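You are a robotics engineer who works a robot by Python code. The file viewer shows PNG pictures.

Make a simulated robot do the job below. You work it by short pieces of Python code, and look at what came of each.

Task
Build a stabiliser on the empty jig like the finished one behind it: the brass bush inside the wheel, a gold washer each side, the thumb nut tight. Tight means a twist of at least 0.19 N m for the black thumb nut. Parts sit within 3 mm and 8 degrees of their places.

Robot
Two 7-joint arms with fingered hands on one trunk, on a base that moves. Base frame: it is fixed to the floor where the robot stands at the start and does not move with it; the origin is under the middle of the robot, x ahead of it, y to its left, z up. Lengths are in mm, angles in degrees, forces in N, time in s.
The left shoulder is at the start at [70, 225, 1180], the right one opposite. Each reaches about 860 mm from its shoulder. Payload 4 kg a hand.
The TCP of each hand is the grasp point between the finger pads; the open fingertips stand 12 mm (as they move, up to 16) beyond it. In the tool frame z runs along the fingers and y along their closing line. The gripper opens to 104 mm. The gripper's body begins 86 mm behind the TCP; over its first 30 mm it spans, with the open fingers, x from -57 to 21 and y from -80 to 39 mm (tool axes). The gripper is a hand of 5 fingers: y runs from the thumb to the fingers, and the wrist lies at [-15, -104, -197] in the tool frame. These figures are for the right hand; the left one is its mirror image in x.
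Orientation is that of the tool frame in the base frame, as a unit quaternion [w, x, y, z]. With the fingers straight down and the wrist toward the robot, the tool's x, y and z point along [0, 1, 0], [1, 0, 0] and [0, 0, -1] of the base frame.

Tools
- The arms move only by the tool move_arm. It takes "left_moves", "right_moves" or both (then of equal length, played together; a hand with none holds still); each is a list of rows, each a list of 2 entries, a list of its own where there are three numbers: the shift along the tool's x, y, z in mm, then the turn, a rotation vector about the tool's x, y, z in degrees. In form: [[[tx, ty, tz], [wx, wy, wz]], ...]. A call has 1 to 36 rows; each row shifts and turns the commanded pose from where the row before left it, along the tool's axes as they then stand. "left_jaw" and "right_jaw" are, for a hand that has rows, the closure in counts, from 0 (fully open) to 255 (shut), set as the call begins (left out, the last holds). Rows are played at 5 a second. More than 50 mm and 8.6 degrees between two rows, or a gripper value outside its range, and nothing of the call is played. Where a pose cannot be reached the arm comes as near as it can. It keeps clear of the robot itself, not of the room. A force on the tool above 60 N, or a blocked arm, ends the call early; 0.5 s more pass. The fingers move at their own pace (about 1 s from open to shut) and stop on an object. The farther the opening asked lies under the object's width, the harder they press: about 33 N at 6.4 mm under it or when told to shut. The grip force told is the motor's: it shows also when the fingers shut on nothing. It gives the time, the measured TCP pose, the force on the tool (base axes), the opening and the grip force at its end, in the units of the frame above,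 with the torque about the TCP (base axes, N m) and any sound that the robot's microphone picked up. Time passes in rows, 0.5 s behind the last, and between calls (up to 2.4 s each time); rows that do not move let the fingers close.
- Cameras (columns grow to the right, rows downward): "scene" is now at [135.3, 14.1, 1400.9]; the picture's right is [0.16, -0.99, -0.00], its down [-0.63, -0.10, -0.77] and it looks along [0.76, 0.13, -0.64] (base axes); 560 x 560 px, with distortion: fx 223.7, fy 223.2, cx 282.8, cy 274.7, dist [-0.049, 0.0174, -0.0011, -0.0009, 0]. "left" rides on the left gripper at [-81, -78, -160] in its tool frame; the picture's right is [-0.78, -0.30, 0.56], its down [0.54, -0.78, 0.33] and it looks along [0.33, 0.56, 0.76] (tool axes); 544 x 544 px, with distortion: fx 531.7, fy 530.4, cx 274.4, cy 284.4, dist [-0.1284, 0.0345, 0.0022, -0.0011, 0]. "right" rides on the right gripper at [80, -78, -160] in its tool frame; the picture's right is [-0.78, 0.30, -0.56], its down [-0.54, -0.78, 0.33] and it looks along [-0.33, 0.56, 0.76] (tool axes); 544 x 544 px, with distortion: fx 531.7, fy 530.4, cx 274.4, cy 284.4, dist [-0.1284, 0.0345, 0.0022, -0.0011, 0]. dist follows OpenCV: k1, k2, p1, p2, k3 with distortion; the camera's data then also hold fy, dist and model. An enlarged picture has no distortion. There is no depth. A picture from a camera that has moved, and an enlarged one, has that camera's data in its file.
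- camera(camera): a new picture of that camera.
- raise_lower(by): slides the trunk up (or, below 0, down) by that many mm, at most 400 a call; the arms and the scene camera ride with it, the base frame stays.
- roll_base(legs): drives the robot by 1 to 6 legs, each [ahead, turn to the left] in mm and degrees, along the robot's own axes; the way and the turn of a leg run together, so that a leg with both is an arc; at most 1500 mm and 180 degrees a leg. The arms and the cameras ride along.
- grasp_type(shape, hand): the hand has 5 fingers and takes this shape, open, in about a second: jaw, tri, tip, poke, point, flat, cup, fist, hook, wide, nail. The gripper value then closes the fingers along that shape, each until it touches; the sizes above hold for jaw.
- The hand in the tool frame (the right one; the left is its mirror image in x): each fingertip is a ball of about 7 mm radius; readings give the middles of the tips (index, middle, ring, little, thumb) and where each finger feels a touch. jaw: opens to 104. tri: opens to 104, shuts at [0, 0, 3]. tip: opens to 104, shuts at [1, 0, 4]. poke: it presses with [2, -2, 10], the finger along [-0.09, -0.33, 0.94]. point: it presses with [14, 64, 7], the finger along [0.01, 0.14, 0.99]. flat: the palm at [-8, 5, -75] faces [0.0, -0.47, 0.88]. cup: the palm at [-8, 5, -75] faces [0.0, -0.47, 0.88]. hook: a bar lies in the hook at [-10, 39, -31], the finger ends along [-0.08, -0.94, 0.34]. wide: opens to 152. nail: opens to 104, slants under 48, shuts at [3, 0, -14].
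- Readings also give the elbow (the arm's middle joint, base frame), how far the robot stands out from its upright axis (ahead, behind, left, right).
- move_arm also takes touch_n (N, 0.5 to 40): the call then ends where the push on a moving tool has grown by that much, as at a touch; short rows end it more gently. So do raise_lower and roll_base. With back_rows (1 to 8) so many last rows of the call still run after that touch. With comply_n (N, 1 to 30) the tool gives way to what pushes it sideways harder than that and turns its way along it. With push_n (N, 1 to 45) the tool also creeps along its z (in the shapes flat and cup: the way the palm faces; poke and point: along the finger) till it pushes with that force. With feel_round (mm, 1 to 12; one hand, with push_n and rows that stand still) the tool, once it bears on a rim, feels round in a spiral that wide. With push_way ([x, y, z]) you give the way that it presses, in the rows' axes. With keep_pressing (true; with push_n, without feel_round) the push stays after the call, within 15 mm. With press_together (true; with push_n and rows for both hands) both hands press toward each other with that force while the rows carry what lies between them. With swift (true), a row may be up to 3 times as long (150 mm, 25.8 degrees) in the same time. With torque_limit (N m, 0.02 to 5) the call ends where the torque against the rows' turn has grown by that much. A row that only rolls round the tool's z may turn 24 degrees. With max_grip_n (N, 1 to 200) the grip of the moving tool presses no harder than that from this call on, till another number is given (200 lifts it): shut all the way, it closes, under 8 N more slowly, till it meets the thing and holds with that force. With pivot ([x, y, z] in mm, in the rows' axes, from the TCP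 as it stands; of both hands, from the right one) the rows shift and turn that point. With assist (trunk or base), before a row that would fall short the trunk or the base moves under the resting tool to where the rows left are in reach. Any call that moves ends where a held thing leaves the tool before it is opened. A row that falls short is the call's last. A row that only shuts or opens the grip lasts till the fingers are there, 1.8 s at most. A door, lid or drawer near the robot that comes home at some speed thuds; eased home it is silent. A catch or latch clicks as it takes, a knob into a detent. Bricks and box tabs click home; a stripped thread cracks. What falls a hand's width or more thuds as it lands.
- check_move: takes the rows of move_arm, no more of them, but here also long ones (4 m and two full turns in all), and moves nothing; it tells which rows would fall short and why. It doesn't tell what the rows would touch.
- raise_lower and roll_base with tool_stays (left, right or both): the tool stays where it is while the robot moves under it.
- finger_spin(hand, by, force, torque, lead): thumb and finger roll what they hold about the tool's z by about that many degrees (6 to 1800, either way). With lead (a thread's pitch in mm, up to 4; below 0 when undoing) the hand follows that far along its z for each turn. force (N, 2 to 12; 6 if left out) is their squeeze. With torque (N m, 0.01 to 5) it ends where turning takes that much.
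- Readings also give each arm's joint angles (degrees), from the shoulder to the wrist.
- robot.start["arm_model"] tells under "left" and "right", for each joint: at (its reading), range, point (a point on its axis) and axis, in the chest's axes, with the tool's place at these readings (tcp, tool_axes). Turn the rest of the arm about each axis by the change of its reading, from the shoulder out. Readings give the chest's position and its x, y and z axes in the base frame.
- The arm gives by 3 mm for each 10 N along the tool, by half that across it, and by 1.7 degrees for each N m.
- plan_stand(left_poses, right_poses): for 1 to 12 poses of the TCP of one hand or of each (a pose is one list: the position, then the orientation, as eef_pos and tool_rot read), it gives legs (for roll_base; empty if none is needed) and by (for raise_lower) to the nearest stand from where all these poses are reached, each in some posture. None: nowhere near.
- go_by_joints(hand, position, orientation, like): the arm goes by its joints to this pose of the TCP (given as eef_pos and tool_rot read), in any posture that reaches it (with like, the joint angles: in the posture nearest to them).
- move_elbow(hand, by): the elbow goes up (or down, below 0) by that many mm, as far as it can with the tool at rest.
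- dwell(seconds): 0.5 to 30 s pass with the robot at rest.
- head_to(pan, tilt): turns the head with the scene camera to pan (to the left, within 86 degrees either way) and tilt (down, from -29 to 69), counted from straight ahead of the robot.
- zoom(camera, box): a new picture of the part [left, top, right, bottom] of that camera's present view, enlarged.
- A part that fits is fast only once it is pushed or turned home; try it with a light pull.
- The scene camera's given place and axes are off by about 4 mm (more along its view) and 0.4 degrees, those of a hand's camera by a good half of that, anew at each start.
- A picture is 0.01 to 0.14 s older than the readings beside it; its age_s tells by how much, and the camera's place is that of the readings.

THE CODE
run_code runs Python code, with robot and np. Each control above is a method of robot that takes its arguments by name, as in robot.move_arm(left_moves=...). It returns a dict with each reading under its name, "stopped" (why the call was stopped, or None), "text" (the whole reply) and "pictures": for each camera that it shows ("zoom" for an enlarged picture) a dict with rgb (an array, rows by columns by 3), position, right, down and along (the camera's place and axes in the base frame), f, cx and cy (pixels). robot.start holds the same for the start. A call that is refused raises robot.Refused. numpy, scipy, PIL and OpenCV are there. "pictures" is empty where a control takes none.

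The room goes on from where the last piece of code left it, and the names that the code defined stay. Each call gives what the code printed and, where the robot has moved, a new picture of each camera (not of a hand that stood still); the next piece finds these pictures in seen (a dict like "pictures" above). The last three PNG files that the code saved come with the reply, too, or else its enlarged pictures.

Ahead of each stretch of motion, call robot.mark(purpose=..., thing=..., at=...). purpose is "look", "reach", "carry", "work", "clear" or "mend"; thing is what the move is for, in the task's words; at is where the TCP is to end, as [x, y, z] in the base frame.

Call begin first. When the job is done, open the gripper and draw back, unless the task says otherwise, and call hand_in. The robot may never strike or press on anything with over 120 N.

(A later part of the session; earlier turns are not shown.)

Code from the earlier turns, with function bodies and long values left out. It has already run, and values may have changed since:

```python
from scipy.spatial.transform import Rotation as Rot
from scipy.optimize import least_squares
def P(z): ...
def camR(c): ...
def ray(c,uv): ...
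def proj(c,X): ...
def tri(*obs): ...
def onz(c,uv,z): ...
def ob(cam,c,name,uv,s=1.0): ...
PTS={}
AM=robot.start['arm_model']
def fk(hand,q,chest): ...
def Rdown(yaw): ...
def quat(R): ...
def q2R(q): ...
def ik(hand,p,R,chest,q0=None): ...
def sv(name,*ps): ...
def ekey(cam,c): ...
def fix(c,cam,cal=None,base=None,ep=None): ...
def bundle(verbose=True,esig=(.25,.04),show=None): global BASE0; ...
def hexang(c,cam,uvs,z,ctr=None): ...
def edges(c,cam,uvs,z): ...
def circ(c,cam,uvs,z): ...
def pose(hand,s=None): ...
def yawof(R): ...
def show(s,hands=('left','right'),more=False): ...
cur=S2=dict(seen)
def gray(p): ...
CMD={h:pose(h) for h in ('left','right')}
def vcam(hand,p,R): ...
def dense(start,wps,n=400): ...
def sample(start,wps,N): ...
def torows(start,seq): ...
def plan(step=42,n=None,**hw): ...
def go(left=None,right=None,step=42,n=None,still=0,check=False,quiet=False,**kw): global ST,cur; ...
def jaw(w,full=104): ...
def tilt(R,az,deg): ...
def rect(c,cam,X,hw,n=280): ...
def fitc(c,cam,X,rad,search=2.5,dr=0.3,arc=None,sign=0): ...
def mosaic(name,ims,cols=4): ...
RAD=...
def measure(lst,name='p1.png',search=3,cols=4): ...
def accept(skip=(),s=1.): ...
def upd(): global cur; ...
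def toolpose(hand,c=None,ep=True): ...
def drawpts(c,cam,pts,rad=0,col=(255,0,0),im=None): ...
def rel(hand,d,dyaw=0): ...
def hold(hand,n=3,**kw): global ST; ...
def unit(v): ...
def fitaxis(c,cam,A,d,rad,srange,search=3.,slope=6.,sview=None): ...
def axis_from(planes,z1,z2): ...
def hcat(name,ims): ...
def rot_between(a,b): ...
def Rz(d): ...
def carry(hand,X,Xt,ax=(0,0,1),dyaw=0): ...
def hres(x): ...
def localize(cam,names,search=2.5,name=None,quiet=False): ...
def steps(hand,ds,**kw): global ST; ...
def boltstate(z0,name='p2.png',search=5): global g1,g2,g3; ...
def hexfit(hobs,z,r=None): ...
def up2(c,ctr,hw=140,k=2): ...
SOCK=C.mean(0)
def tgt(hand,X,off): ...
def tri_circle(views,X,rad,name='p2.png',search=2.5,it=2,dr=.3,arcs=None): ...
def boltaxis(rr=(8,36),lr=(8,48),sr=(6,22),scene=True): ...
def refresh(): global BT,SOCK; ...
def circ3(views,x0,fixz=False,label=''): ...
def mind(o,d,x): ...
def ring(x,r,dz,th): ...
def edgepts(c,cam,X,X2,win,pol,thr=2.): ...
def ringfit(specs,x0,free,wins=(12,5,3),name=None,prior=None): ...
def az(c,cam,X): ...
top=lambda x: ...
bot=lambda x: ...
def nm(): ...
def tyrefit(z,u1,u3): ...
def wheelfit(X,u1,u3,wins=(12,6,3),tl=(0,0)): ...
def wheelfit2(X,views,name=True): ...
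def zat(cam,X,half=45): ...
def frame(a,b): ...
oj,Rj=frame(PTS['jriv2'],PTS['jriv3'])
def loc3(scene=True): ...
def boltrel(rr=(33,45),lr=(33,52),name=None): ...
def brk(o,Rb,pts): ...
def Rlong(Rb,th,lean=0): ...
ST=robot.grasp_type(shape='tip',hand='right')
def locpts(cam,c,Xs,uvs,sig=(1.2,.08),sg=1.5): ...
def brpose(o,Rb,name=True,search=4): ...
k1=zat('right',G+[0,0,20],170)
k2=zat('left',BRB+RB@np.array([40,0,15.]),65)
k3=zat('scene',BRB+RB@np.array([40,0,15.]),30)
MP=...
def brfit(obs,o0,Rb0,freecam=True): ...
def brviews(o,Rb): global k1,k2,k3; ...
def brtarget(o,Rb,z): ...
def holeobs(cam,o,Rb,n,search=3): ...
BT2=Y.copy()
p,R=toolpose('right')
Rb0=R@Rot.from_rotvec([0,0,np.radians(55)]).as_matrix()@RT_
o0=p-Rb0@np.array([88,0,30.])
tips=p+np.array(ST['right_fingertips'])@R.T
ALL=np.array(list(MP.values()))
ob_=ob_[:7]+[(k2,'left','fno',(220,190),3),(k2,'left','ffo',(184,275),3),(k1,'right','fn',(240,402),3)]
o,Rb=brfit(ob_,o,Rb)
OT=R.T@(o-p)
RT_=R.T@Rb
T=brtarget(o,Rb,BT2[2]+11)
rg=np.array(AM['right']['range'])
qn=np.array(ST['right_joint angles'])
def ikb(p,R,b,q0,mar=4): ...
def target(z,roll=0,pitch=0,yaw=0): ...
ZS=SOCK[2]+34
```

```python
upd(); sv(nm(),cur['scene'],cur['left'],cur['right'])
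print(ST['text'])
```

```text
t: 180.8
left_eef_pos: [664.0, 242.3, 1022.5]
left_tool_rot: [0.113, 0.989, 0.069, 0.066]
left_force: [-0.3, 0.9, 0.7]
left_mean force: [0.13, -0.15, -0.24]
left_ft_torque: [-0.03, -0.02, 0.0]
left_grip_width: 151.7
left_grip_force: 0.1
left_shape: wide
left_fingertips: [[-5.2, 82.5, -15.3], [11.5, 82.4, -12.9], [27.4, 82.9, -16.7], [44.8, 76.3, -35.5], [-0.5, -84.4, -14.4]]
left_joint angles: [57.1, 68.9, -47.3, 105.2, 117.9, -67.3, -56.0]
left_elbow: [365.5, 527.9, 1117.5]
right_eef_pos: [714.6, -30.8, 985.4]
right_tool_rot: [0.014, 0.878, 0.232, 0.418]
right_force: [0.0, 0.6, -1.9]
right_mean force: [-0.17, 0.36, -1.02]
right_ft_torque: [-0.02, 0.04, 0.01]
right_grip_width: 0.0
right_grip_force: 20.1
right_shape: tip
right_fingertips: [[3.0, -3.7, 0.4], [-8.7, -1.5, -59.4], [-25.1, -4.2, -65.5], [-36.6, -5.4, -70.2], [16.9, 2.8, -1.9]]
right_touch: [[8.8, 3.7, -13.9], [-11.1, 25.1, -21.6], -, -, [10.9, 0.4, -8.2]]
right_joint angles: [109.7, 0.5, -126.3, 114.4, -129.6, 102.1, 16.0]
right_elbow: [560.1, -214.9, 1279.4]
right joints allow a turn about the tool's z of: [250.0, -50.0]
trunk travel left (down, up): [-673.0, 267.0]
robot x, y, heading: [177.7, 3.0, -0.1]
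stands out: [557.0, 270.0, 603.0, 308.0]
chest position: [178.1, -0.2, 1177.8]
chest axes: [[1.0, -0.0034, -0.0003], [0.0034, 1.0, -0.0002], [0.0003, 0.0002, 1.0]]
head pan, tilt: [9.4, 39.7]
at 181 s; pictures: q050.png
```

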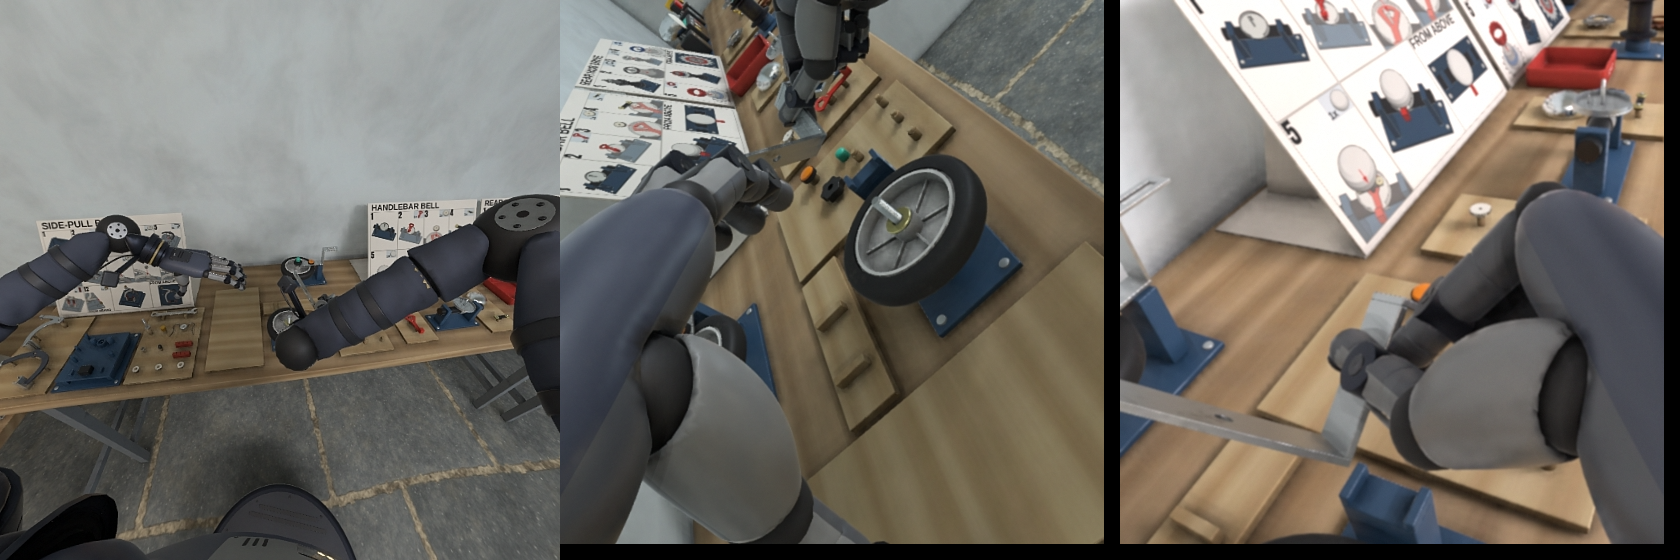

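```python
brviews(o,Rb)
print('MP',MP); print('OT',OT,'RT',RT_); print('rg',rg); print('ZS',ZS)
q0=np.array(ST['right_joint angles'],float)
p,R=target(ZS); print(p,R)
print(robot.plan_stand(right_poses=[list(p)+list(np.roll(Rot.from_matrix(R).as_quat(),1))])['text'])
import itertools
out=[]
for bx,by,hd,cz in itertools.product([140,178,220],[-150,-75,0],[-20,-10,0],[1180,1100,1020]):
    q,e,d=ikb(p,R,[bx,by,hd,cz],q0)
    out.append((e,bx,by,hd,cz,q.round(0),d.round(1)))
out.sort(key=lambda t:t[0])
for t in out[:25]: print(t)
```

```text
MP {'ef': (139.6, 11.8, 56.7), 'en': (139.6, -11.8, 56.7), 'uf': (87.4, 11.8, 56.7), 'un': (87.4, -11.8, 56.7), 'ff': (87.4, 11.8, 0), 'fn': (87.4, -11.8, 0), 's': (48.15, 0, 0), 'b': (0, 0, 0), 'su': (48.15, 0, -2.5), 'fno': (90, -11.8, -2.5), 'ffo': (90, 11.8, -2.5)}
OT [ 91.42 -44.6   10.05] RT [[-0.98  0.1   0.19]
 [ 0.21  0.41  0.89]
 [ 0.01  0.91 -0.42]]
rg [[ -66.  170.]
 [ -23.  147.]
 [-147.  147.]
 [   2.  144.]
 [-164.  164.]
 [-115.  115.]
 [-172.  172.]]
ZS 923.1511993863957
[721.61 -36.84 949.57] [[-0.19  0.45  0.87]
 [ 0.96 -0.09  0.25]
 [ 0.19  0.89 -0.42]]
legs: []
by: 0.0
(np.float64(5.729966348178896e-05), 178, -150, 0, 1020, array([ 129.,  -19., -136.,  112., -155.,   97.,  -18.]), array([ 0.,  0., -0.]))
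(np.float64(5.8324585518675183e-05), 140, -150, 0, 1020, array([ 128.,  -19., -140.,  106., -157.,   91.,  -17.]), array([ 0.,  0., -0.]))
(np.float64(6.678296148148345e-05), 220, -150, 0, 1020, array([ 128.,  -19., -131.,  118., -153.,  105.,  -20.]), array([0., 0., 0.]))
(np.float64(0.0005624556518088462), 220, -75, 0, 1020, array([ 136.,  -17., -141.,  129., -154.,  104.,   -6.]), array([ 0., -0., -0.]))
(np.float64(1.2046069740878869), 178, -75, 0, 1020, array([ 132.,  -12., -143.,  123., -160.,   99.,  -11.]), array([ 0. ,  0.2, -0.3]))
(np.float64(2.4325344971009804), 220, -75, -10, 1020, array([ 132.,  -19., -134.,  122., -160.,   99.,  -14.]), array([-0. ,  0.6, -0.5]))
(np.float64(7.139456654979838), 178, -75, -10, 1020, array([ 132.,  -19., -137.,  115., -160.,   91.,  -14.]), array([-0. ,  1.6, -1.7]))
(np.float64(9.43252558641494), 140, -75, 0, 1020, array([ 130.,  -11., -143.,  116., -160.,   93.,  -15.]), array([ 0. ,  1.4, -2.6]))
(np.float64(10.83840929636185), 220, 0, -10, 1020, array([ 138.,  -18., -143.,  130., -160.,   99.,   -3.]), array([ 0.1,  1.1, -3. ]))
(np.float64(11.52778073892628), 140, -75, -10, 1020, array([ 131.,  -19., -139.,  108., -160.,   85.,  -15.]), array([ 0. ,  2.5, -2.8]))
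(np.float64(11.558740669102782), 220, -75, 0, 1100, array([ 118.,  -16., -143.,  124., -160.,  111.,  -11.]), array([-0.6,  3.1, -1.4]))
(np.float64(12.346858197558229), 178, -150, 0, 1100, array([ 114.,  -19., -138.,  107., -160.,  102.,  -21.]), array([-0.2,  3.4, -1.9]))
(np.float64(12.41685122746853), 220, -150, -10, 1020, array([ 123.,  -19., -121.,  112., -160.,   98.,  -32.]), array([-0.4,  3.6, -0.6]))
(np.float64(12.680028154099595), 220, -150, 0, 1100, array([ 113.,  -19., -134.,  113., -160.,  110.,  -23.]), array([-0.3,  3.6, -1.5]))
(np.float64(13.459812167692048), 140, -150, 0, 1100, array([ 115.,  -19., -141.,  101., -160.,   95.,  -20.]), array([-0.1,  3.6, -2.3]))
(np.float64(14.37523064487515), 178, -150, -10, 1020, array([ 123.,  -19., -125.,  105., -160.,   90.,  -31.]), array([-0.4,  4.2, -1.2]))
(np.float64(16.125515562215877), 220, 0, 0, 1020, array([ 133.,   -5., -143.,  138., -160.,  108.,  -11.]), array([ 0. ,  2. , -4.3]))
(np.float64(17.419758493598536), 140, -150, -10, 1020, array([ 123.,  -19., -127.,   99., -160.,   84.,  -31.]), array([-0.5,  5.1, -1.7]))
(np.float64(18.272591666891998), 178, -75, 0, 1100, array([ 117.,  -15., -143.,  117., -160.,  106.,  -14.]), array([-0.1,  3. , -4.6]))
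(np.float64(19.598997490863944), 178, 0, -10, 1020, array([ 136.,  -15., -143.,  123., -160.,   93.,   -8.]), array([ 0.2,  2.3, -5.5]))
(np.float64(22.400634950333117), 220, -75, -20, 1020, array([ 130.,  -19., -123.,  116., -160.,   90.,  -25.]), array([-0.5,  6.2, -3.1]))
(np.float64(23.025278819006473), 220, 0, -20, 1020, array([ 138.,  -19., -133.,  123., -160.,   90.,  -11.]), array([ 0.1,  4.5, -5.8]))
(np.float64(24.92976516236525), 178, 0, 0, 1020, array([ 132.,   -2., -143.,  130., -160.,  101.,  -15.]), array([ 0.1,  3.4, -6.7]))
(np.float64(25.36634059838445), 140, -75, 0, 1100, array([ 117.,  -13., -143.,  110., -160.,  100.,  -17.]), array([-0. ,  4.3, -6.5]))
(np.float64(26.29790140729343), 140, 0, -10, 1020, array([ 133.,  -14., -143.,  115., -160.,   87.,  -12.]), array([ 0.2,  3.5, -7.3]))
at 181 s; pictures: scene, q051.png
```

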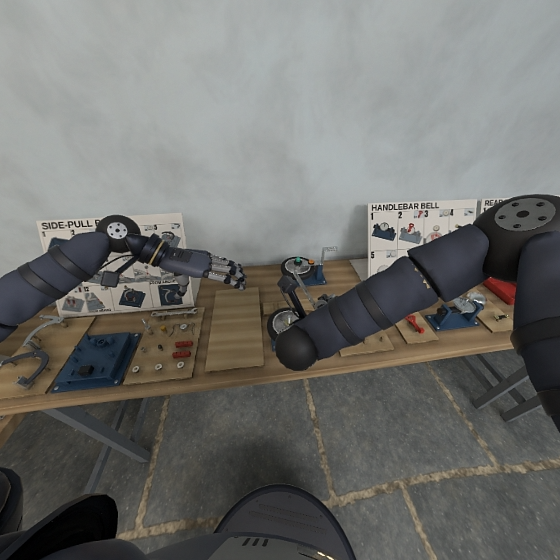

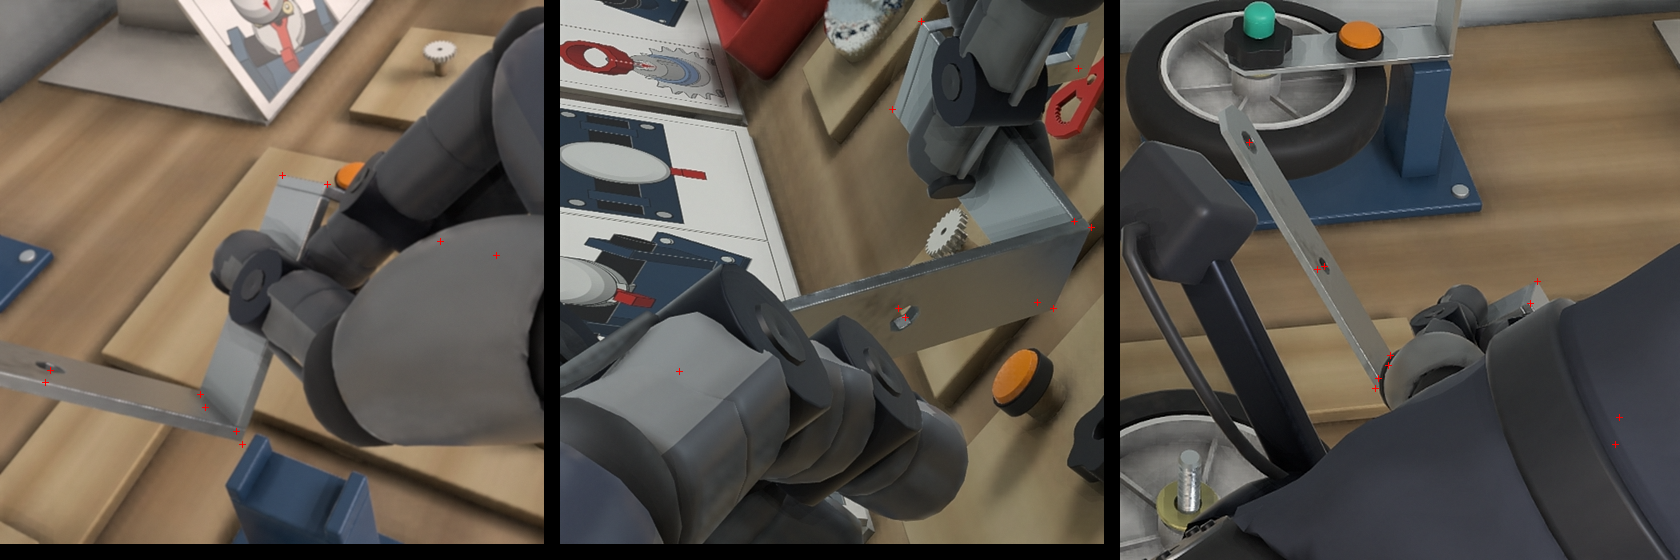

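```python
ch=np.array(ST['chest position']) if 'chest position' in ST else None
print(ch, [k for k in ST.keys()])
for cz in [1180,1100,1020,980,950,900,850]:
    for z in (ZS+30,ZS):
        p,R=target(z); q,e,d=ikb(p,R,[178,0,0,cz],q0,mar=2); print(cz,round(z),q.round(0),round(e,1),d.round(1))
p,R=target(ZS+60)
ql,e,d=ikb(p,R,[178,0,0,1178],np.array([13,22,-47,120,-60,-46,84.])); print(ql,e)
for t in np.linspace(0,1,11):
    q=q0+(ql-q0)*t; pp,RR,pts=fk('right',q,np.array([178,0,1178.])); Rb_=RR@RT_
    print('%.1f'%t,pp.round(0),'hole',(pp+RR@OT).round(0),'up in br',Rb_[2].round(2),'elbow',pts[3].round(0),'wrist',pts[5].round(0))
```

```text
[ 178.1   -0.2 1177.8] ['stopped', 'text', 't', 'left_eef_pos', 'left_tool_rot', 'left_force', 'left_mean force', 'left_ft_torque', 'left_grip_width', 'left_grip_force', 'left_shape', 'left_fingertips', 'left_joint angles', 'left_elbow', 'right_eef_pos', 'right_tool_rot', 'right_force', 'right_mean force', 'right_ft_torque', 'right_grip_width', 'right_grip_force', 'right_shape', 'right_fingertips', 'right_touch', 'right_joint angles', 'right_elbow', "right joints allow a turn about the tool's z of", 'trunk travel left (down, up)', 'robot x, y, heading', 'stands out', 'chest position', 'chest axes', 'head pan, tilt', 'pictures']
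1180 953 [ 109.   -7. -145.  119. -162.  112.  -15.] 45.9 [ -0.    7.2 -12. ]
1180 923 [ 104.   -7. -145.  116. -162.  112.  -16.] 52.9 [ -0.    8.7 -13.7]
1100 953 [ 123.   -5. -145.  127. -162.  107.  -14.] 28.9 [ 0.1  4.  -7.8]
1100 923 [ 118.   -6. -145.  125. -162.  109.  -14.] 35.0 [ 0.   5.1 -9.3]
1020 953 [ 138.   -1. -145.  132. -162.   97.  -13.] 15.1 [ 0.1  1.9 -4.2]
1020 923 [ 133.   -3. -145.  131. -162.  101.  -13.] 19.8 [ 0.1  2.5 -5.4]
980 953 [ 146.    1. -145.  133. -162.   90.  -13.] 9.5 [ 0.1  1.1 -2.7]
980 923 [ 140.   -1. -145.  132. -162.   95.  -13.] 13.6 [ 0.1  1.7 -3.8]
950 953 [ 151.    3. -145.  133. -162.   85.  -14.] 5.7 [ 0.1  0.7 -1.6]
950 923 [ 146.    1. -145.  133. -162.   90.  -13.] 9.5 [ 0.1  1.1 -2.7]
900 953 [ 158.    9. -144.  132. -162.   76.  -18.] 0.0 [ 0. -0. -0.]
900 923 [ 154.    5. -145.  133. -162.   81.  -15.] 3.3 [ 0.   0.4 -0.9]
850 953 [ 157.   20. -135.  129. -158.   71.  -34.] 0.0 [ 0. -0. -0.]
850 923 [ 159.   12. -142.  131. -161.   73.  -22.] 0.0 [ 0. -0. -0.]
[ 16.03  21.7  -47.36 122.87 -54.07 -49.11  77.9 ] 3.943330476774771e-05
0.0 [715. -29. 985.] hole [ 754.   51. 1036.] up in br [-0.67 -0.43  0.6 ] elbow [ 563. -212. 1278.] wrist [ 519.   23. 1080.]
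0.1 [641.  33. 902.] hole [701.  94. 958.] up in br [-0.62 -0.76  0.2 ] elbow [ 575. -222. 1228.] wrist [ 499.   37. 1074.]
0.2 [552. 102. 869.] hole [636. 139. 914.] up in br [-0.38 -0.89 -0.25] elbow [ 578. -234. 1177.] wrist [ 484.   44. 1074.]
0.3 [474. 166. 888.] hole [574. 182. 903.] up in br [ 0.   -0.81 -0.58] elbow [ 574. -245. 1126.] wrist [ 477.   46. 1077.]
0.4 [428. 216. 946.] hole [527. 217. 921.] up in br [ 0.44 -0.57 -0.69] elbow [ 561. -257. 1076.] wrist [ 476.   42. 1079.]
0.5 [ 426.  242. 1022.] hole [505. 239. 957.] up in br [ 0.8  -0.25 -0.54] elbow [ 540. -269. 1030.] wrist [ 481.   32. 1078.]
0.6 [ 467.  239. 1090.] hole [511. 245. 998.] up in br [ 0.98  0.05 -0.18] elbow [ 512. -281.  987.] wrist [ 489.   17. 1072.]
0.7 [ 539.  205. 1129.] hole [ 544.  230. 1030.] up in br [0.93 0.26 0.26] elbow [ 478. -294.  951.] wrist [ 497.   -4. 1060.]
0.8 [ 619.  143. 1128.] hole [ 595.  194. 1042.] up in br [0.69 0.31 0.66] elbow [ 438. -307.  920.] wrist [ 504.  -29. 1043.]
0.9 [ 687.   59. 1084.] hole [ 649.  135. 1027.] up in br [0.34 0.22 0.92] elbow [ 394. -320.  897.] wrist [ 507.  -59. 1022.]
1.0 [ 722.  -37. 1010.] hole [693.  58. 983.] up in br [-0.  0.  1.] elbow [ 347. -333.  882.] wrist [505. -92. 997.]
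at 181 s; pictures: none, as the robot has not moved
```

```python
def ikh(hand,p,R,cz,q0,mar=3,w=.002):
    r_=np.array(AM[hand]['range'],float); ch=np.array([178,0,cz])
    def res(q):
        pp,RR,_=fk(hand,q,ch); return np.concatenate([pp-p,np.degrees(Rot.from_matrix(RR@R.T).as_rotvec())*3,w*(q-q0)])
    s=least_squares(res,np.clip(q0,r_[:,0]+mar+.1,r_[:,1]-mar-.1),bounds=(r_[:,0]+mar,r_[:,1]-mar),max_nfev=80)
    return s.x,np.linalg.norm(s.fun[:6]),fk(hand,s.x,ch)[2]
print(AM['left']['range'])
for hand in ('left','right'):
    q=np.array(ST[hand+'_joint angles'],float); p,R=CMD[hand]
    for cz in (1178,1100,1020,950,900,860):
        q,e,pts=ikh(hand,p,R,cz,q); print(hand,cz,q.round(0),round(e,1),'elbow',pts[3].round(0),'wrist',pts[5].round(0))
q=q0
for cz in (1178,1100,1020,950,900,860):
    p,R=target(ZS+50,yaw=-20); q,e,pts=ikh('right',p,R,cz,q); print('lev',cz,q.round(0),round(e,1),'elbow',pts[3].round(0),'wrist',pts[5].round(0))
go(right=[target(ZS+50)],check=True)
print(CMD['left'], cur['left']['position'],cur['left']['along'])
```

```text
[[-66.0, 170.0], [-23.0, 147.0], [-147.0, 147.0], [2.0, 144.0], [-164.0, 164.0], [-115.0, 115.0], [-172.0, 172.0]]
left 1178 [ 57.  69. -47. 105. 118. -67. -56.] 0.0 elbow [ 367.  527. 1118.] wrist [ 635.  388. 1190.]
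left 1100 [ 68.  66. -45. 103. 119. -76. -48.] 0.0 elbow [ 388.  522. 1058.] wrist [ 635.  388. 1190.]
left 1020 [ 80.  61. -44.  97. 121. -86. -41.] 0.0 elbow [ 418.  508. 1003.] wrist [ 635.  388. 1190.]
left 950 [ 90.  56. -44.  89. 121. -94. -36.] 0.0 elbow [445. 490. 966.] wrist [ 635.  388. 1190.]
left 900 [ 98.  51. -45.  82. 121. -99. -34.] 0.0 elbow [462. 472. 946.] wrist [ 635.  388. 1190.]
left 860 [ 105.   47.  -45.   74.  120. -103.  -33.] 0.0 elbow [473. 456. 934.] wrist [ 635.  388. 1190.]
right 1178 [ 110.    1. -126.  115. -130.  102.   16.] 0.0 elbow [ 563. -212. 1278.] wrist [ 518.   23. 1080.]
right 1100 [ 119.    5. -119.  117. -123.  103.    9.] 0.0 elbow [ 542. -236. 1250.] wrist [ 518.   23. 1080.]
right 1020 [ 127.    9. -112.  116. -117.  103.   -1.] 0.0 elbow [ 515. -259. 1211.] wrist [ 518.   23. 1080.]
right 950 [ 133.   12. -107.  113. -112.  103.  -10.] 0.0 elbow [ 491. -274. 1169.] wrist [ 518.   23. 1080.]
right 900 [ 137.   13. -103.  108. -109.  103.  -18.] 0.0 elbow [ 474. -280. 1135.] wrist [ 518.   23. 1080.]
right 860 [ 140.   13. -101.  104. -107.  103.  -23.] 0.0 elbow [ 462. -282. 1106.] wrist [ 518.   23. 1080.]
lev 1178 [ 118.  -18. -144.  122. -137.  112.   -5.] 26.4 elbow [ 530. -113. 1310.] wrist [ 468.   -4. 1026.]
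lev 1100 [ 130.  -19. -144.  127. -135.  112.   -2.] 0.5 elbow [ 495. -105. 1285.] wrist [465. -18. 988.]
lev 1020 [ 143.  -10. -136.  131. -135.  106.  -12.] 0.0 elbow [ 455. -152. 1267.] wrist [465. -19. 987.]
lev 950 [ 152.   -2. -131.  131. -134.   99.  -23.] 0.0 elbow [ 413. -198. 1235.] wrist [465. -19. 987.]
lev 900 [ 157.    4. -127.  129. -133.   94.  -32.] 0.0 elbow [ 388. -232. 1199.] wrist [465. -19. 987.]
lev 860 [ 160.    8. -125.  126. -131.   90.  -39.] 0.0 elbow [ 370. -254. 1166.] wrist [465. -19. 987.]
11 rows right hand would fall short: row 8, 9, 10 (row 8: joint 3, 5 at its end (1 is at the shoulder); short by 1.0 mm and 5.0 degrees; another posture of the arm reaches the last pose; with assist the robot looks for a place from which the rows are in reach)
right fingertips at the last pose, as now bent (base frame): [[721.0, -35.0, 997.0], [672.0, -61.0, 1022.0], [668.0, -79.0, 1020.0], [666.0, -91.0, 1017.0], [719.0, -23.0, 1007.0]]
(array([ 662.,  243., 1022.]), array([[ 0.98,  0.12,  0.15],
       [ 0.15, -0.97, -0.21],
       [ 0.12,  0.23, -0.97]])) [ 551.3  339.8 1147.7] [ 0.51 -0.65 -0.57]
at 181 s; pictures: scene
```

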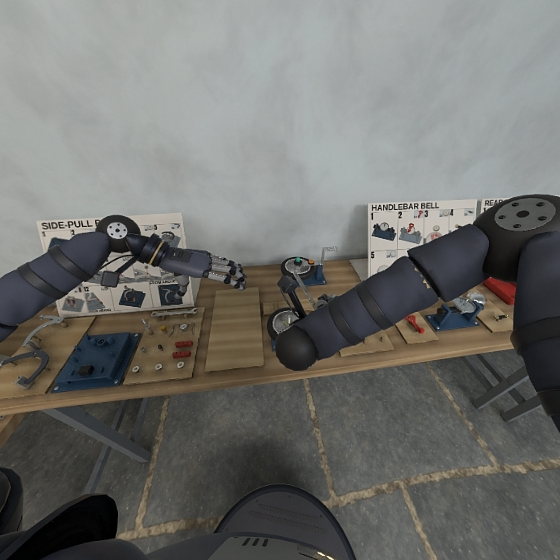

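```python
c=fix(cur['scene'],'scene')
for uv in [(20,414),(100,400),(200,386),(330,370),(450,355),(60,388),(120,386),(130,381),(190,378),(100,355),(20,370)]:
    print(uv,onz(c,uv,848).round(0))
z=P(robot.zoom(camera='scene',box=[0,240,240,480]))
sv(nm(),drawpts(dict(z),'scene',[[462,472,848],[445,490,848],[500,450,848],[560,420,848]]))
```

```text
(20, 414) [391. 620. 848.]
(100, 400) [446. 468. 848.]
(200, 386) [519. 250. 848.]
(330, 370) [613. -63. 848.]
(450, 355) [ 706. -393.  848.]
(60, 388) [453. 587. 848.]
(120, 386) [483. 445. 848.]
(130, 381) [499. 429. 848.]
(190, 378) [533. 284. 848.]
(100, 355) [548. 560. 848.]
(20, 370) [475. 731. 848.]
at 181 s; pictures: q052.png
```

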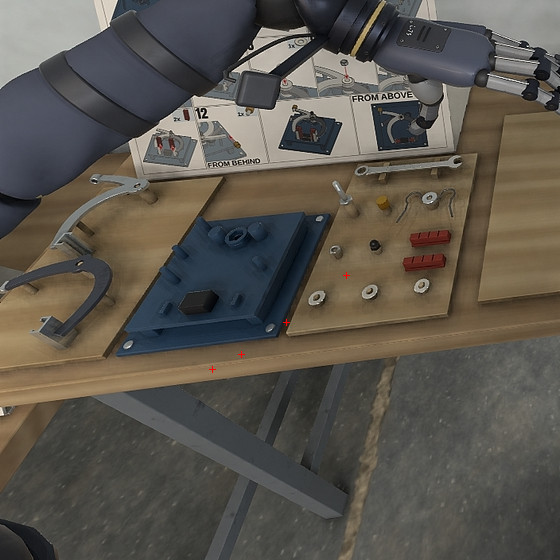

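```python
robot.mark(purpose='mend',thing='bracket (lower the trunk so the wrist can level it)',at=[715,-31,985])
ST=robot.raise_lower(by=-190,tool_stays='both'); show(ST,more=True); print(ST['chest position'],ST['right_touch'])
upd()
```

```text
t 184.2 stopped None
left [ 664.2  242.3 1022.2] yaw -82.82 zaxis [  8.37 -12.28] F [0.3, -0.7, 0.7] T [-0.03, 0.0, 0.01] w 151.7 gf 0.1
  tips [[-5.2, 82.5, -15.3], [11.5, 82.4, -12.9], [27.4, 82.9, -16.7], [44.8, 76.3, -35.5], [-0.5, -84.4, -14.4]] q [84.1, 58.8, -43.3, 93.8, 120.6, -89.5, -38.5] elbow [433.2, 500.0, 983.0]
right [714.9 -31.2 988.1] yaw -66.13 zaxis [42.44  9.77] F [0.4, -0.5, -1.0] T [0.0, 0.04, -0.01] w 0.0 gf 20.4
  tips [[3.0, -3.7, 0.4], [-8.7, -1.5, -59.4], [-25.1, -4.2, -65.5], [-36.6, -5.4, -70.2], [16.9, 2.8, -1.9]] q [130.5, 10.1, -109.9, 114.6, -113.7, 101.8, -5.3] elbow [499.3, -262.2, 1196.5]
  > right_touch: [[8.8, 4.0, -13.5], -, -, -, [11.6, -0.3, -7.7]]
[177.5, 0.3, 988.1] [[8.8, 4.0, -13.5], None, None, None, [11.6, -0.3, -7.7]]
at 184 s; pictures: scene
```

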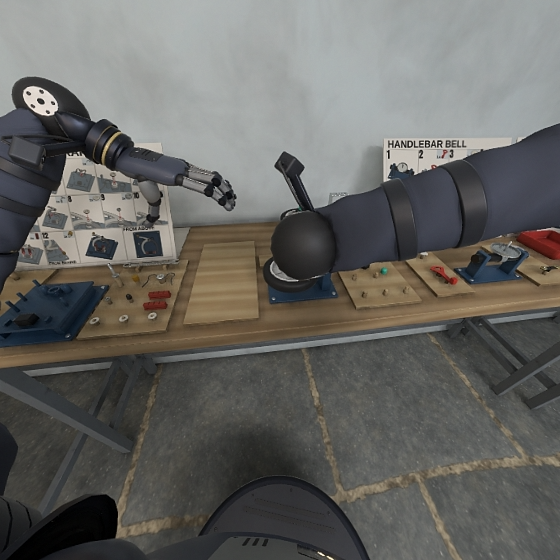

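```python
brviews(o,Rb)
CMD['right']=pose('right'); CMD['left']=pose('left')
for z in (ZS+45,ZS):
    go(right=[target(z)],check=True)
for yw in (-3,-6,-9): 
    print(yw); go(right=[target(ZS+45,yaw=yw),target(ZS,yaw=yw)],check=True)
```

```text
11 rows every row is in reach
right fingertips at the last pose, as now bent (base frame): [[720.0, -33.0, 989.0], [670.0, -59.0, 1014.0], [667.0, -77.0, 1012.0], [664.0, -90.0, 1009.0], [718.0, -21.0, 999.0]]
11 rows every row is in reach
right fingertips at the last pose, as now bent (base frame): [[720.0, -33.0, 944.0], [670.0, -59.0, 969.0], [667.0, -77.0, 967.0], [665.0, -90.0, 964.0], [718.0, -21.0, 954.0]]
-3
12 rows right hand would fall short: row 12 (row 12: joint 3, 5 at its end (1 is at the shoulder); short by 10.0 mm and 0.0 degrees; another posture of the arm reaches the last pose; with assist the robot looks for a place from which the rows are in reach)
right fingertips at the last pose, as now bent (base frame): [[715.0, -35.0, 944.0], [664.0, -58.0, 969.0], [660.0, -76.0, 967.0], [657.0, -88.0, 964.0], [714.0, -23.0, 954.0]]
-6
12 rows every row is in reach
right fingertips at the last pose, as now bent (base frame): [[710.0, -36.0, 944.0], [659.0, -56.0, 969.0], [653.0, -74.0, 967.0], [649.0, -86.0, 964.0], [709.0, -23.0, 954.0]]
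-9
12 rows every row is in reach
right fingertips at the last pose, as now bent (base frame): [[705.0, -36.0, 944.0], [653.0, -54.0, 969.0], [646.0, -72.0, 967.0], [642.0, -84.0, 964.0], [705.0, -24.0, 954.0]]
at 184 s; pictures: scene, q053.png
```

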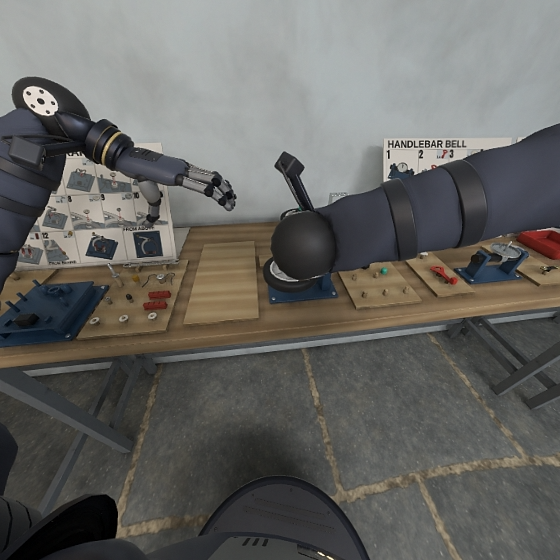

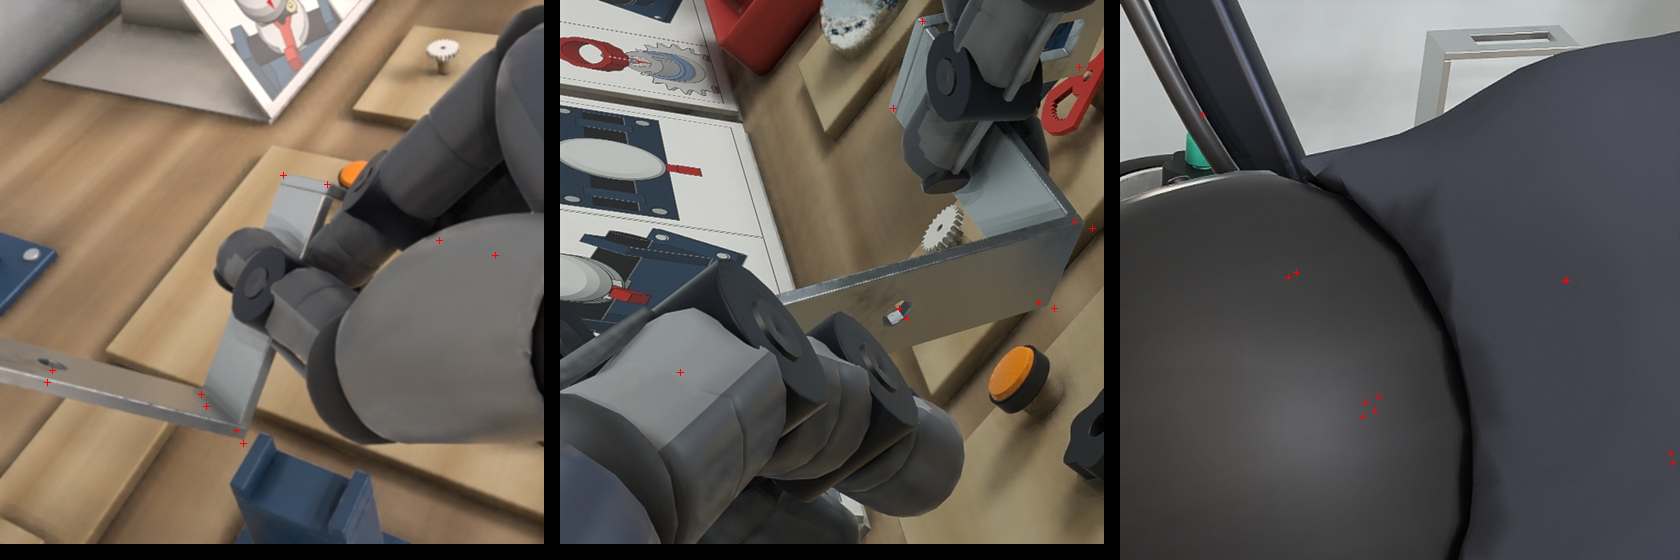

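```python
ST=robot.raise_lower(by=-80,tool_stays='both'); show(ST,more=True); print(ST['chest position'],ST['right_touch'])
upd(); CMD['right']=pose('right'); CMD['left']=pose('left')
# path of the bracket while levelling
p0,R0=CMD['right']; p1,R1=target(ZS+42)
seq=sample((p0,R0),[(p1,R1)],12)
for p,R in seq:
    oo=p+R@OT; RR=R@RT_
    print(p.round(0),'hole',oo.round(0),'heel',(oo+RR@[90,-12,-2.5]).round(0),(oo+RR@[90,12,-2.5]).round(0))
go(right=[(p1,R1)],n=16,check=True)
```

```text
t 186.0 stopped None
left [ 664.2  242.2 1021.8] yaw -82.82 zaxis [  8.37 -12.28] F [1.0, 0.7, 0.4] T [0.01, -0.05, -0.01] w 151.7 gf 0.1
  tips [[-5.2, 82.5, -15.3], [11.5, 82.4, -12.9], [27.4, 82.9, -16.7], [44.8, 76.3, -35.5], [-0.5, -84.4, -14.4]] q [96.6, 51.5, -43.7, 82.9, 120.3, -98.3, -34.2] elbow [457.8, 473.9, 949.9]
right [714.8 -31.  988.2] yaw -66.15 zaxis [42.5   9.78] F [0.1, 0.4, -0.4] T [0.0, 0.04, -0.02] w 0.0 gf 19.7
  tips [[3.2, -4.8, 1.1], [-8.7, -1.5, -59.4], [-25.1, -4.2, -65.5], [-36.6, -5.4, -70.2], [16.9, 2.8, -1.9]] q [137.0, 12.4, -104.6, 108.5, -108.6, 102.0, -16.6] elbow [474.2, -278.1, 1144.0]
  > right_touch: [[8.7, 3.7, -13.7], -, -, -, [11.5, 0.5, -9.0]]
[177.8, 0.2, 908.1] [[8.7, 3.7, -13.7], None, None, None, [11.5, 0.5, -9.0]]
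[715. -31. 988.] hole [ 751.   51. 1037.] heel [703.  -2. 981.] [725.  -6. 971.]
[716. -32. 989.] hole [ 747.   55. 1034.] heel [703.  -3. 979.] [725.  -7. 970.]
[716. -32. 989.] hole [ 741.   58. 1029.] heel [702.  -5. 977.] [725.  -8. 969.]
[717. -33. 989.] hole [ 735.   62. 1023.] heel [702.  -7. 975.] [725. -10. 968.]
[717. -33. 990.] hole [ 728.   65. 1016.] heel [702. -10. 972.] [725. -11. 967.]
[718. -34. 990.] hole [ 720.   67. 1008.] heel [702. -14. 970.] [726. -14. 966.]
[719. -35. 990.] hole [713.  67. 999.] heel [703. -18. 968.] [727. -16. 965.]
[720. -35. 991.] hole [707.  66. 990.] heel [704. -21. 966.] [727. -18. 964.]
[720. -36. 991.] hole [702.  64. 982.] heel [705. -25. 965.] [728. -21. 963.]
[721. -36. 991.] hole [698.  62. 974.] heel [706. -28. 964.] [729. -23. 963.]
[721. -37. 991.] hole [695.  59. 969.] heel [707. -30. 963.] [730. -24. 963.]
[722. -37. 992.] hole [693.  58. 965.] heel [707. -32. 963.] [730. -25. 963.]
16 rows every row is in reach
right fingertips at the last pose, as now bent (base frame): [[719.0, -34.0, 985.0], [671.0, -60.0, 1011.0], [667.0, -78.0, 1009.0], [665.0, -90.0, 1006.0], [718.0, -22.0, 996.0]]
at 186 s; pictures: scene
```

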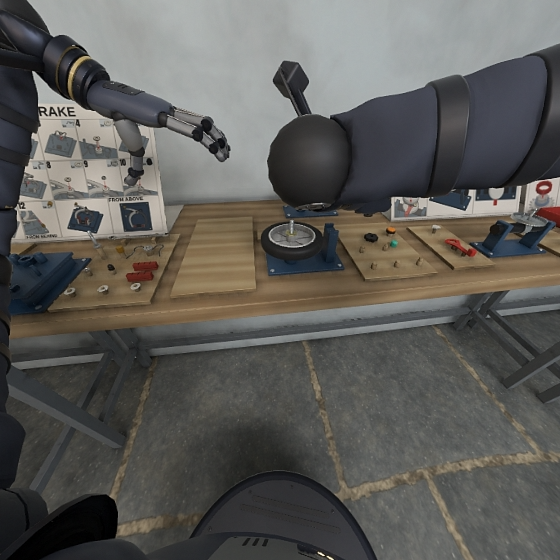

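```python
robot.mark(purpose='carry',thing='bracket',at=p1.round(0).tolist())
go(right=[(p1,R1)],n=16,still=2); show(ST,('right',),more=True); print(ST['chest position'])
upd()
p,R=pose('right'); o=p+R@OT; Rb=R@RT_; print(o)
brviews(o,Rb)
```

```text
t 189.9 stopped None
right [718.8 -36.7 989.9] yaw -10.99 zaxis [49.72 14.85] F [-0.3, -0.1, -1.7] T [-0.03, 0.0, 0.0] w 0.0 gf 19.8
  > left_mean force: [0.06, 0.18, 0.11]
  > right_mean force: [0.25, 0.05, -1.43]
  > right_touch: [[8.9, 2.8, -13.9], -, -, -, [11.5, -0.2, -9.0]]
  > right joints allow a turn about the tool's z of: [320.0, 0.0]
t 189.9 stopped None
right [718.8 -36.7 989.9] yaw -10.99 zaxis [49.72 14.85] F [-0.3, -0.1, -1.7] T [-0.03, 0.0, 0.0] w 0.0 gf 19.8
  tips [[3.2, -4.8, 1.1], [-8.7, -1.5, -59.4], [-25.1, -4.2, -65.5], [-36.6, -5.4, -70.2], [16.9, 2.8, -1.9]] q [150.2, 17.8, -135.8, 132.0, -164.1, 78.8, -30.2] elbow [417.6, -317.1, 1179.1]
  > left_mean force: [0.06, 0.18, 0.11]
  > right_mean force: [0.25, 0.05, -1.43]
  > right_touch: [[8.9, 2.8, -13.9], -, -, -, [11.5, -0.2, -9.0]]
  > right joints allow a turn about the tool's z of: [320.0, 0.0]
[177.7, 0.3, 908.0]
[689.57  57.79 964.13]
at 190 s; pictures: scene, right, q054.png
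```

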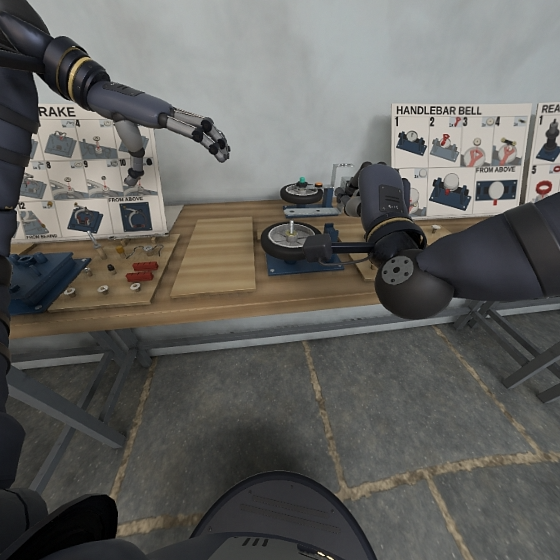

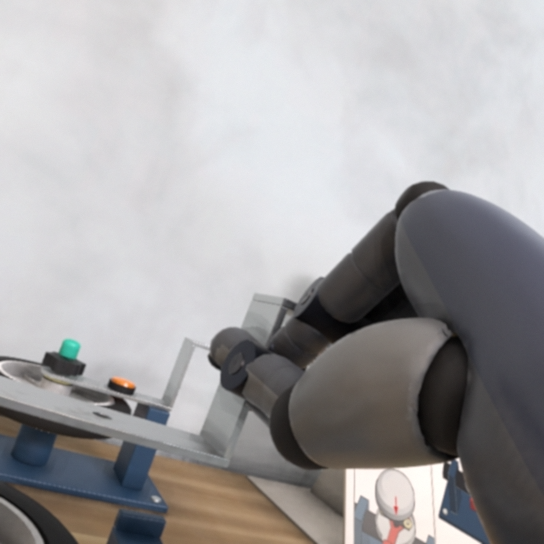

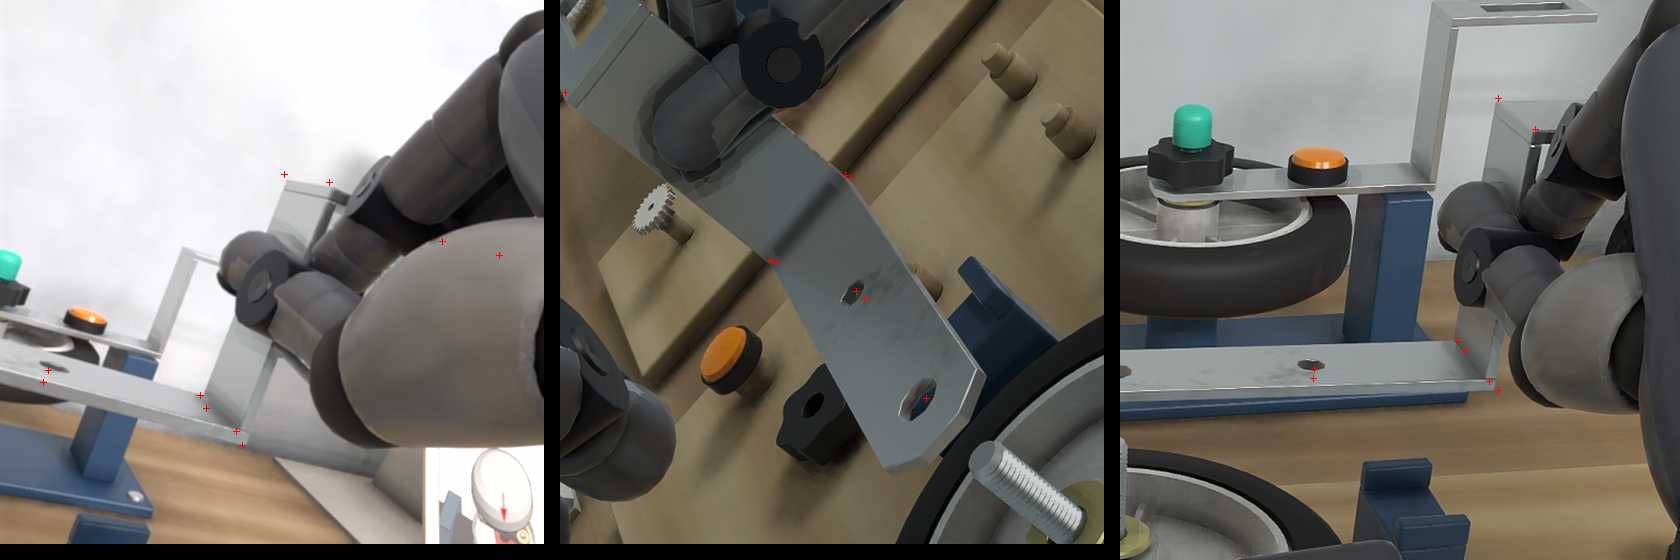

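```python
print({k:(v.round(1) if hasattr(v,'round') else v) for k,v in PTS.items()}); print(RAD)
p,R=pose('right'); print('err',p-CMD['right'][0],np.degrees(Rot.from_matrix(R@CMD['right'][1].T).as_rotvec()))
localize('left',['jriv1','jriv2','nut'],search=4,name=nm())
a=zat('scene',BT2+[0,-10,-20],50); b=zat('left',BT2+[0,-10,0],60)
sv(nm(),drawpts(a,'scene',[BT2,PTS['jriv1'],PTS['jriv2'],PTS['jriv3'],o]),drawpts(b,'left',[BT2,o]))
```

```text
{'bolt': array([805.9, -74.9, 919.7]), 'brb': array([834.2,  10.9, 860.6]), 'brs': array([847.2, -35.3, 860.7]), 'bush': array([ 719.5, -205.3,  895.5]), 'hub': array([647.7, 212.3, 884.2]), 'jriv1': array([710.7, 106.5, 857.6]), 'jriv2': array([651.2,  88.7, 857.7]), 'jriv3': array([690.7, -42.7, 857.7]), 'mriv1': array([911.4,  93.5, 857.3]), 'mriv2': array([950.6, -38. , 857.6]), 'nut': array([ 802.1, -118.8,  869.8]), 'peg1': array([748.6, -92.3, 871.3]), 'peg2': array([ 764.2, -145. ,  871.7]), 'peg3': array([ 690.8, -109.6,  871.9]), 'refl': array([ 833.9, -168.7,  875.9]), 'sock': array([692.8,  58.2, 889.1]), 'trayNE': array([ 907.9, -174.3,  857.8]), 'wflat': array([ 742.2, -143.9,  860.2]), 'wpegtop': array([ 705. , -157.6,  871.9]), 'jriv4': array([750.2, -24.9, 857.5]), 'sc107': array([690.3,  65.9, 889.3]), 'sc167': array([685.1,  60.1, 889.2]), 'sc227': array([687.4,  52.5, 889.7]), 'sc287': array([695.5,  50.7, 888.6]), 'sc347': array([700.4,  56.3, 889. ]), 'sc47': array([698.1,  64.1, 889.2]), 'w1': array([ 705.4, -157.6,  870.1]), 'cap': array([ 785.5, -168.5,  868. ]), 'peg4': array([ 705.3, -157.6,  871.9]), 'hubtop': array([693. ,  56.6, 917.9]), 'brb0': array([834.2,  10.9, 860.6]), 'brs0': array([847.2, -35.3, 860.7]), 'peg5': array([ 719.6, -205.3,  871.8])}
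{'bolt': 3.2, 'nut': 4.35, 'peg1': 3.45, 'peg2': 3.45, 'peg3': 3.45, 'brs': 3.25, 'brb': 4.5, 'wflat': 10.8, 'wpegtop': 3.1, 'bush': 5.5, 'hub': 6.25, 'sock': 14.1, 'jriv1': 4, 'jriv2': 4, 'jriv3': 4, 'mriv1': 4, 'mriv2': 4, 'refl': 9.3, 'jriv4': 4, 'w1': 10.6, 'cap': 7.0, 'peg4': 3.45, 'hubtop': 11.5, 'peg5': 3.45}
err [-2.81  0.14 -1.67] [0.31 0.28 0.33]
left epoch [-0.57  0.6   0.23  0.09  0.05  0.01] res px {'jriv1': 0.5, 'jriv2': 0.5, 'nut': 1.5}
at 190 s; pictures: q055.png, q056.png
```

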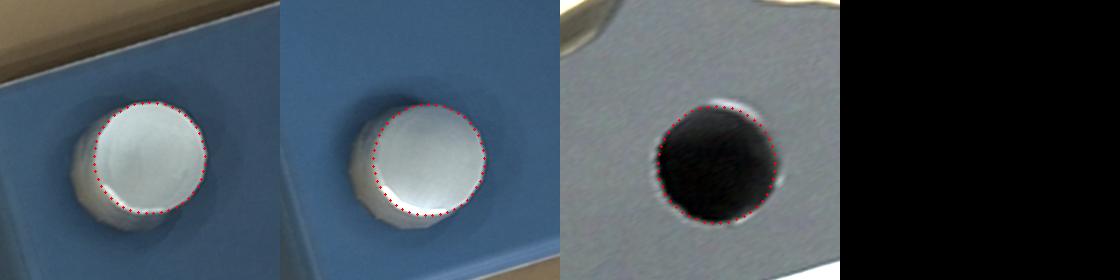

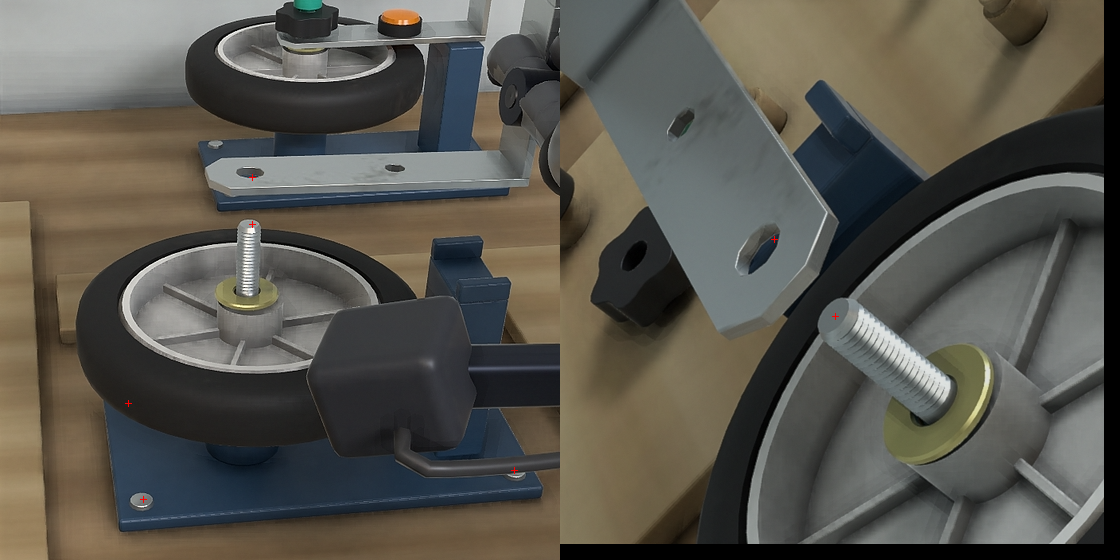

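```python
localize('scene',['jriv2','jriv3','mriv1'],search=4,name=nm())
a=zat('scene',BT2+[0,0,10],18); b=zat('left',BT2+[0,0,10],32)
sv(nm(),drawpts(a,'scene',[BT2,o]),drawpts(b,'left',[BT2,o]))
Xg,Xs=brpose(o+[2.5,1,1],Rb,search=3)
```

```text
scene epoch [ 0.22 -0.13  0.02 -0.02  0.    0.02] res px {'jriv2': 1.6, 'jriv3': 0.2, 'mriv1': 1.5}
circle [692.06  58.56 965.  ] miss [0.03 0.03] r 4.42
circle [705.66  12.55 963.99] miss [0.07 0.07] r 3.14
yaw -73.53 pitch -1.21 len 47.98
at 190 s; pictures: q057.png, q058.png, q059.png
```

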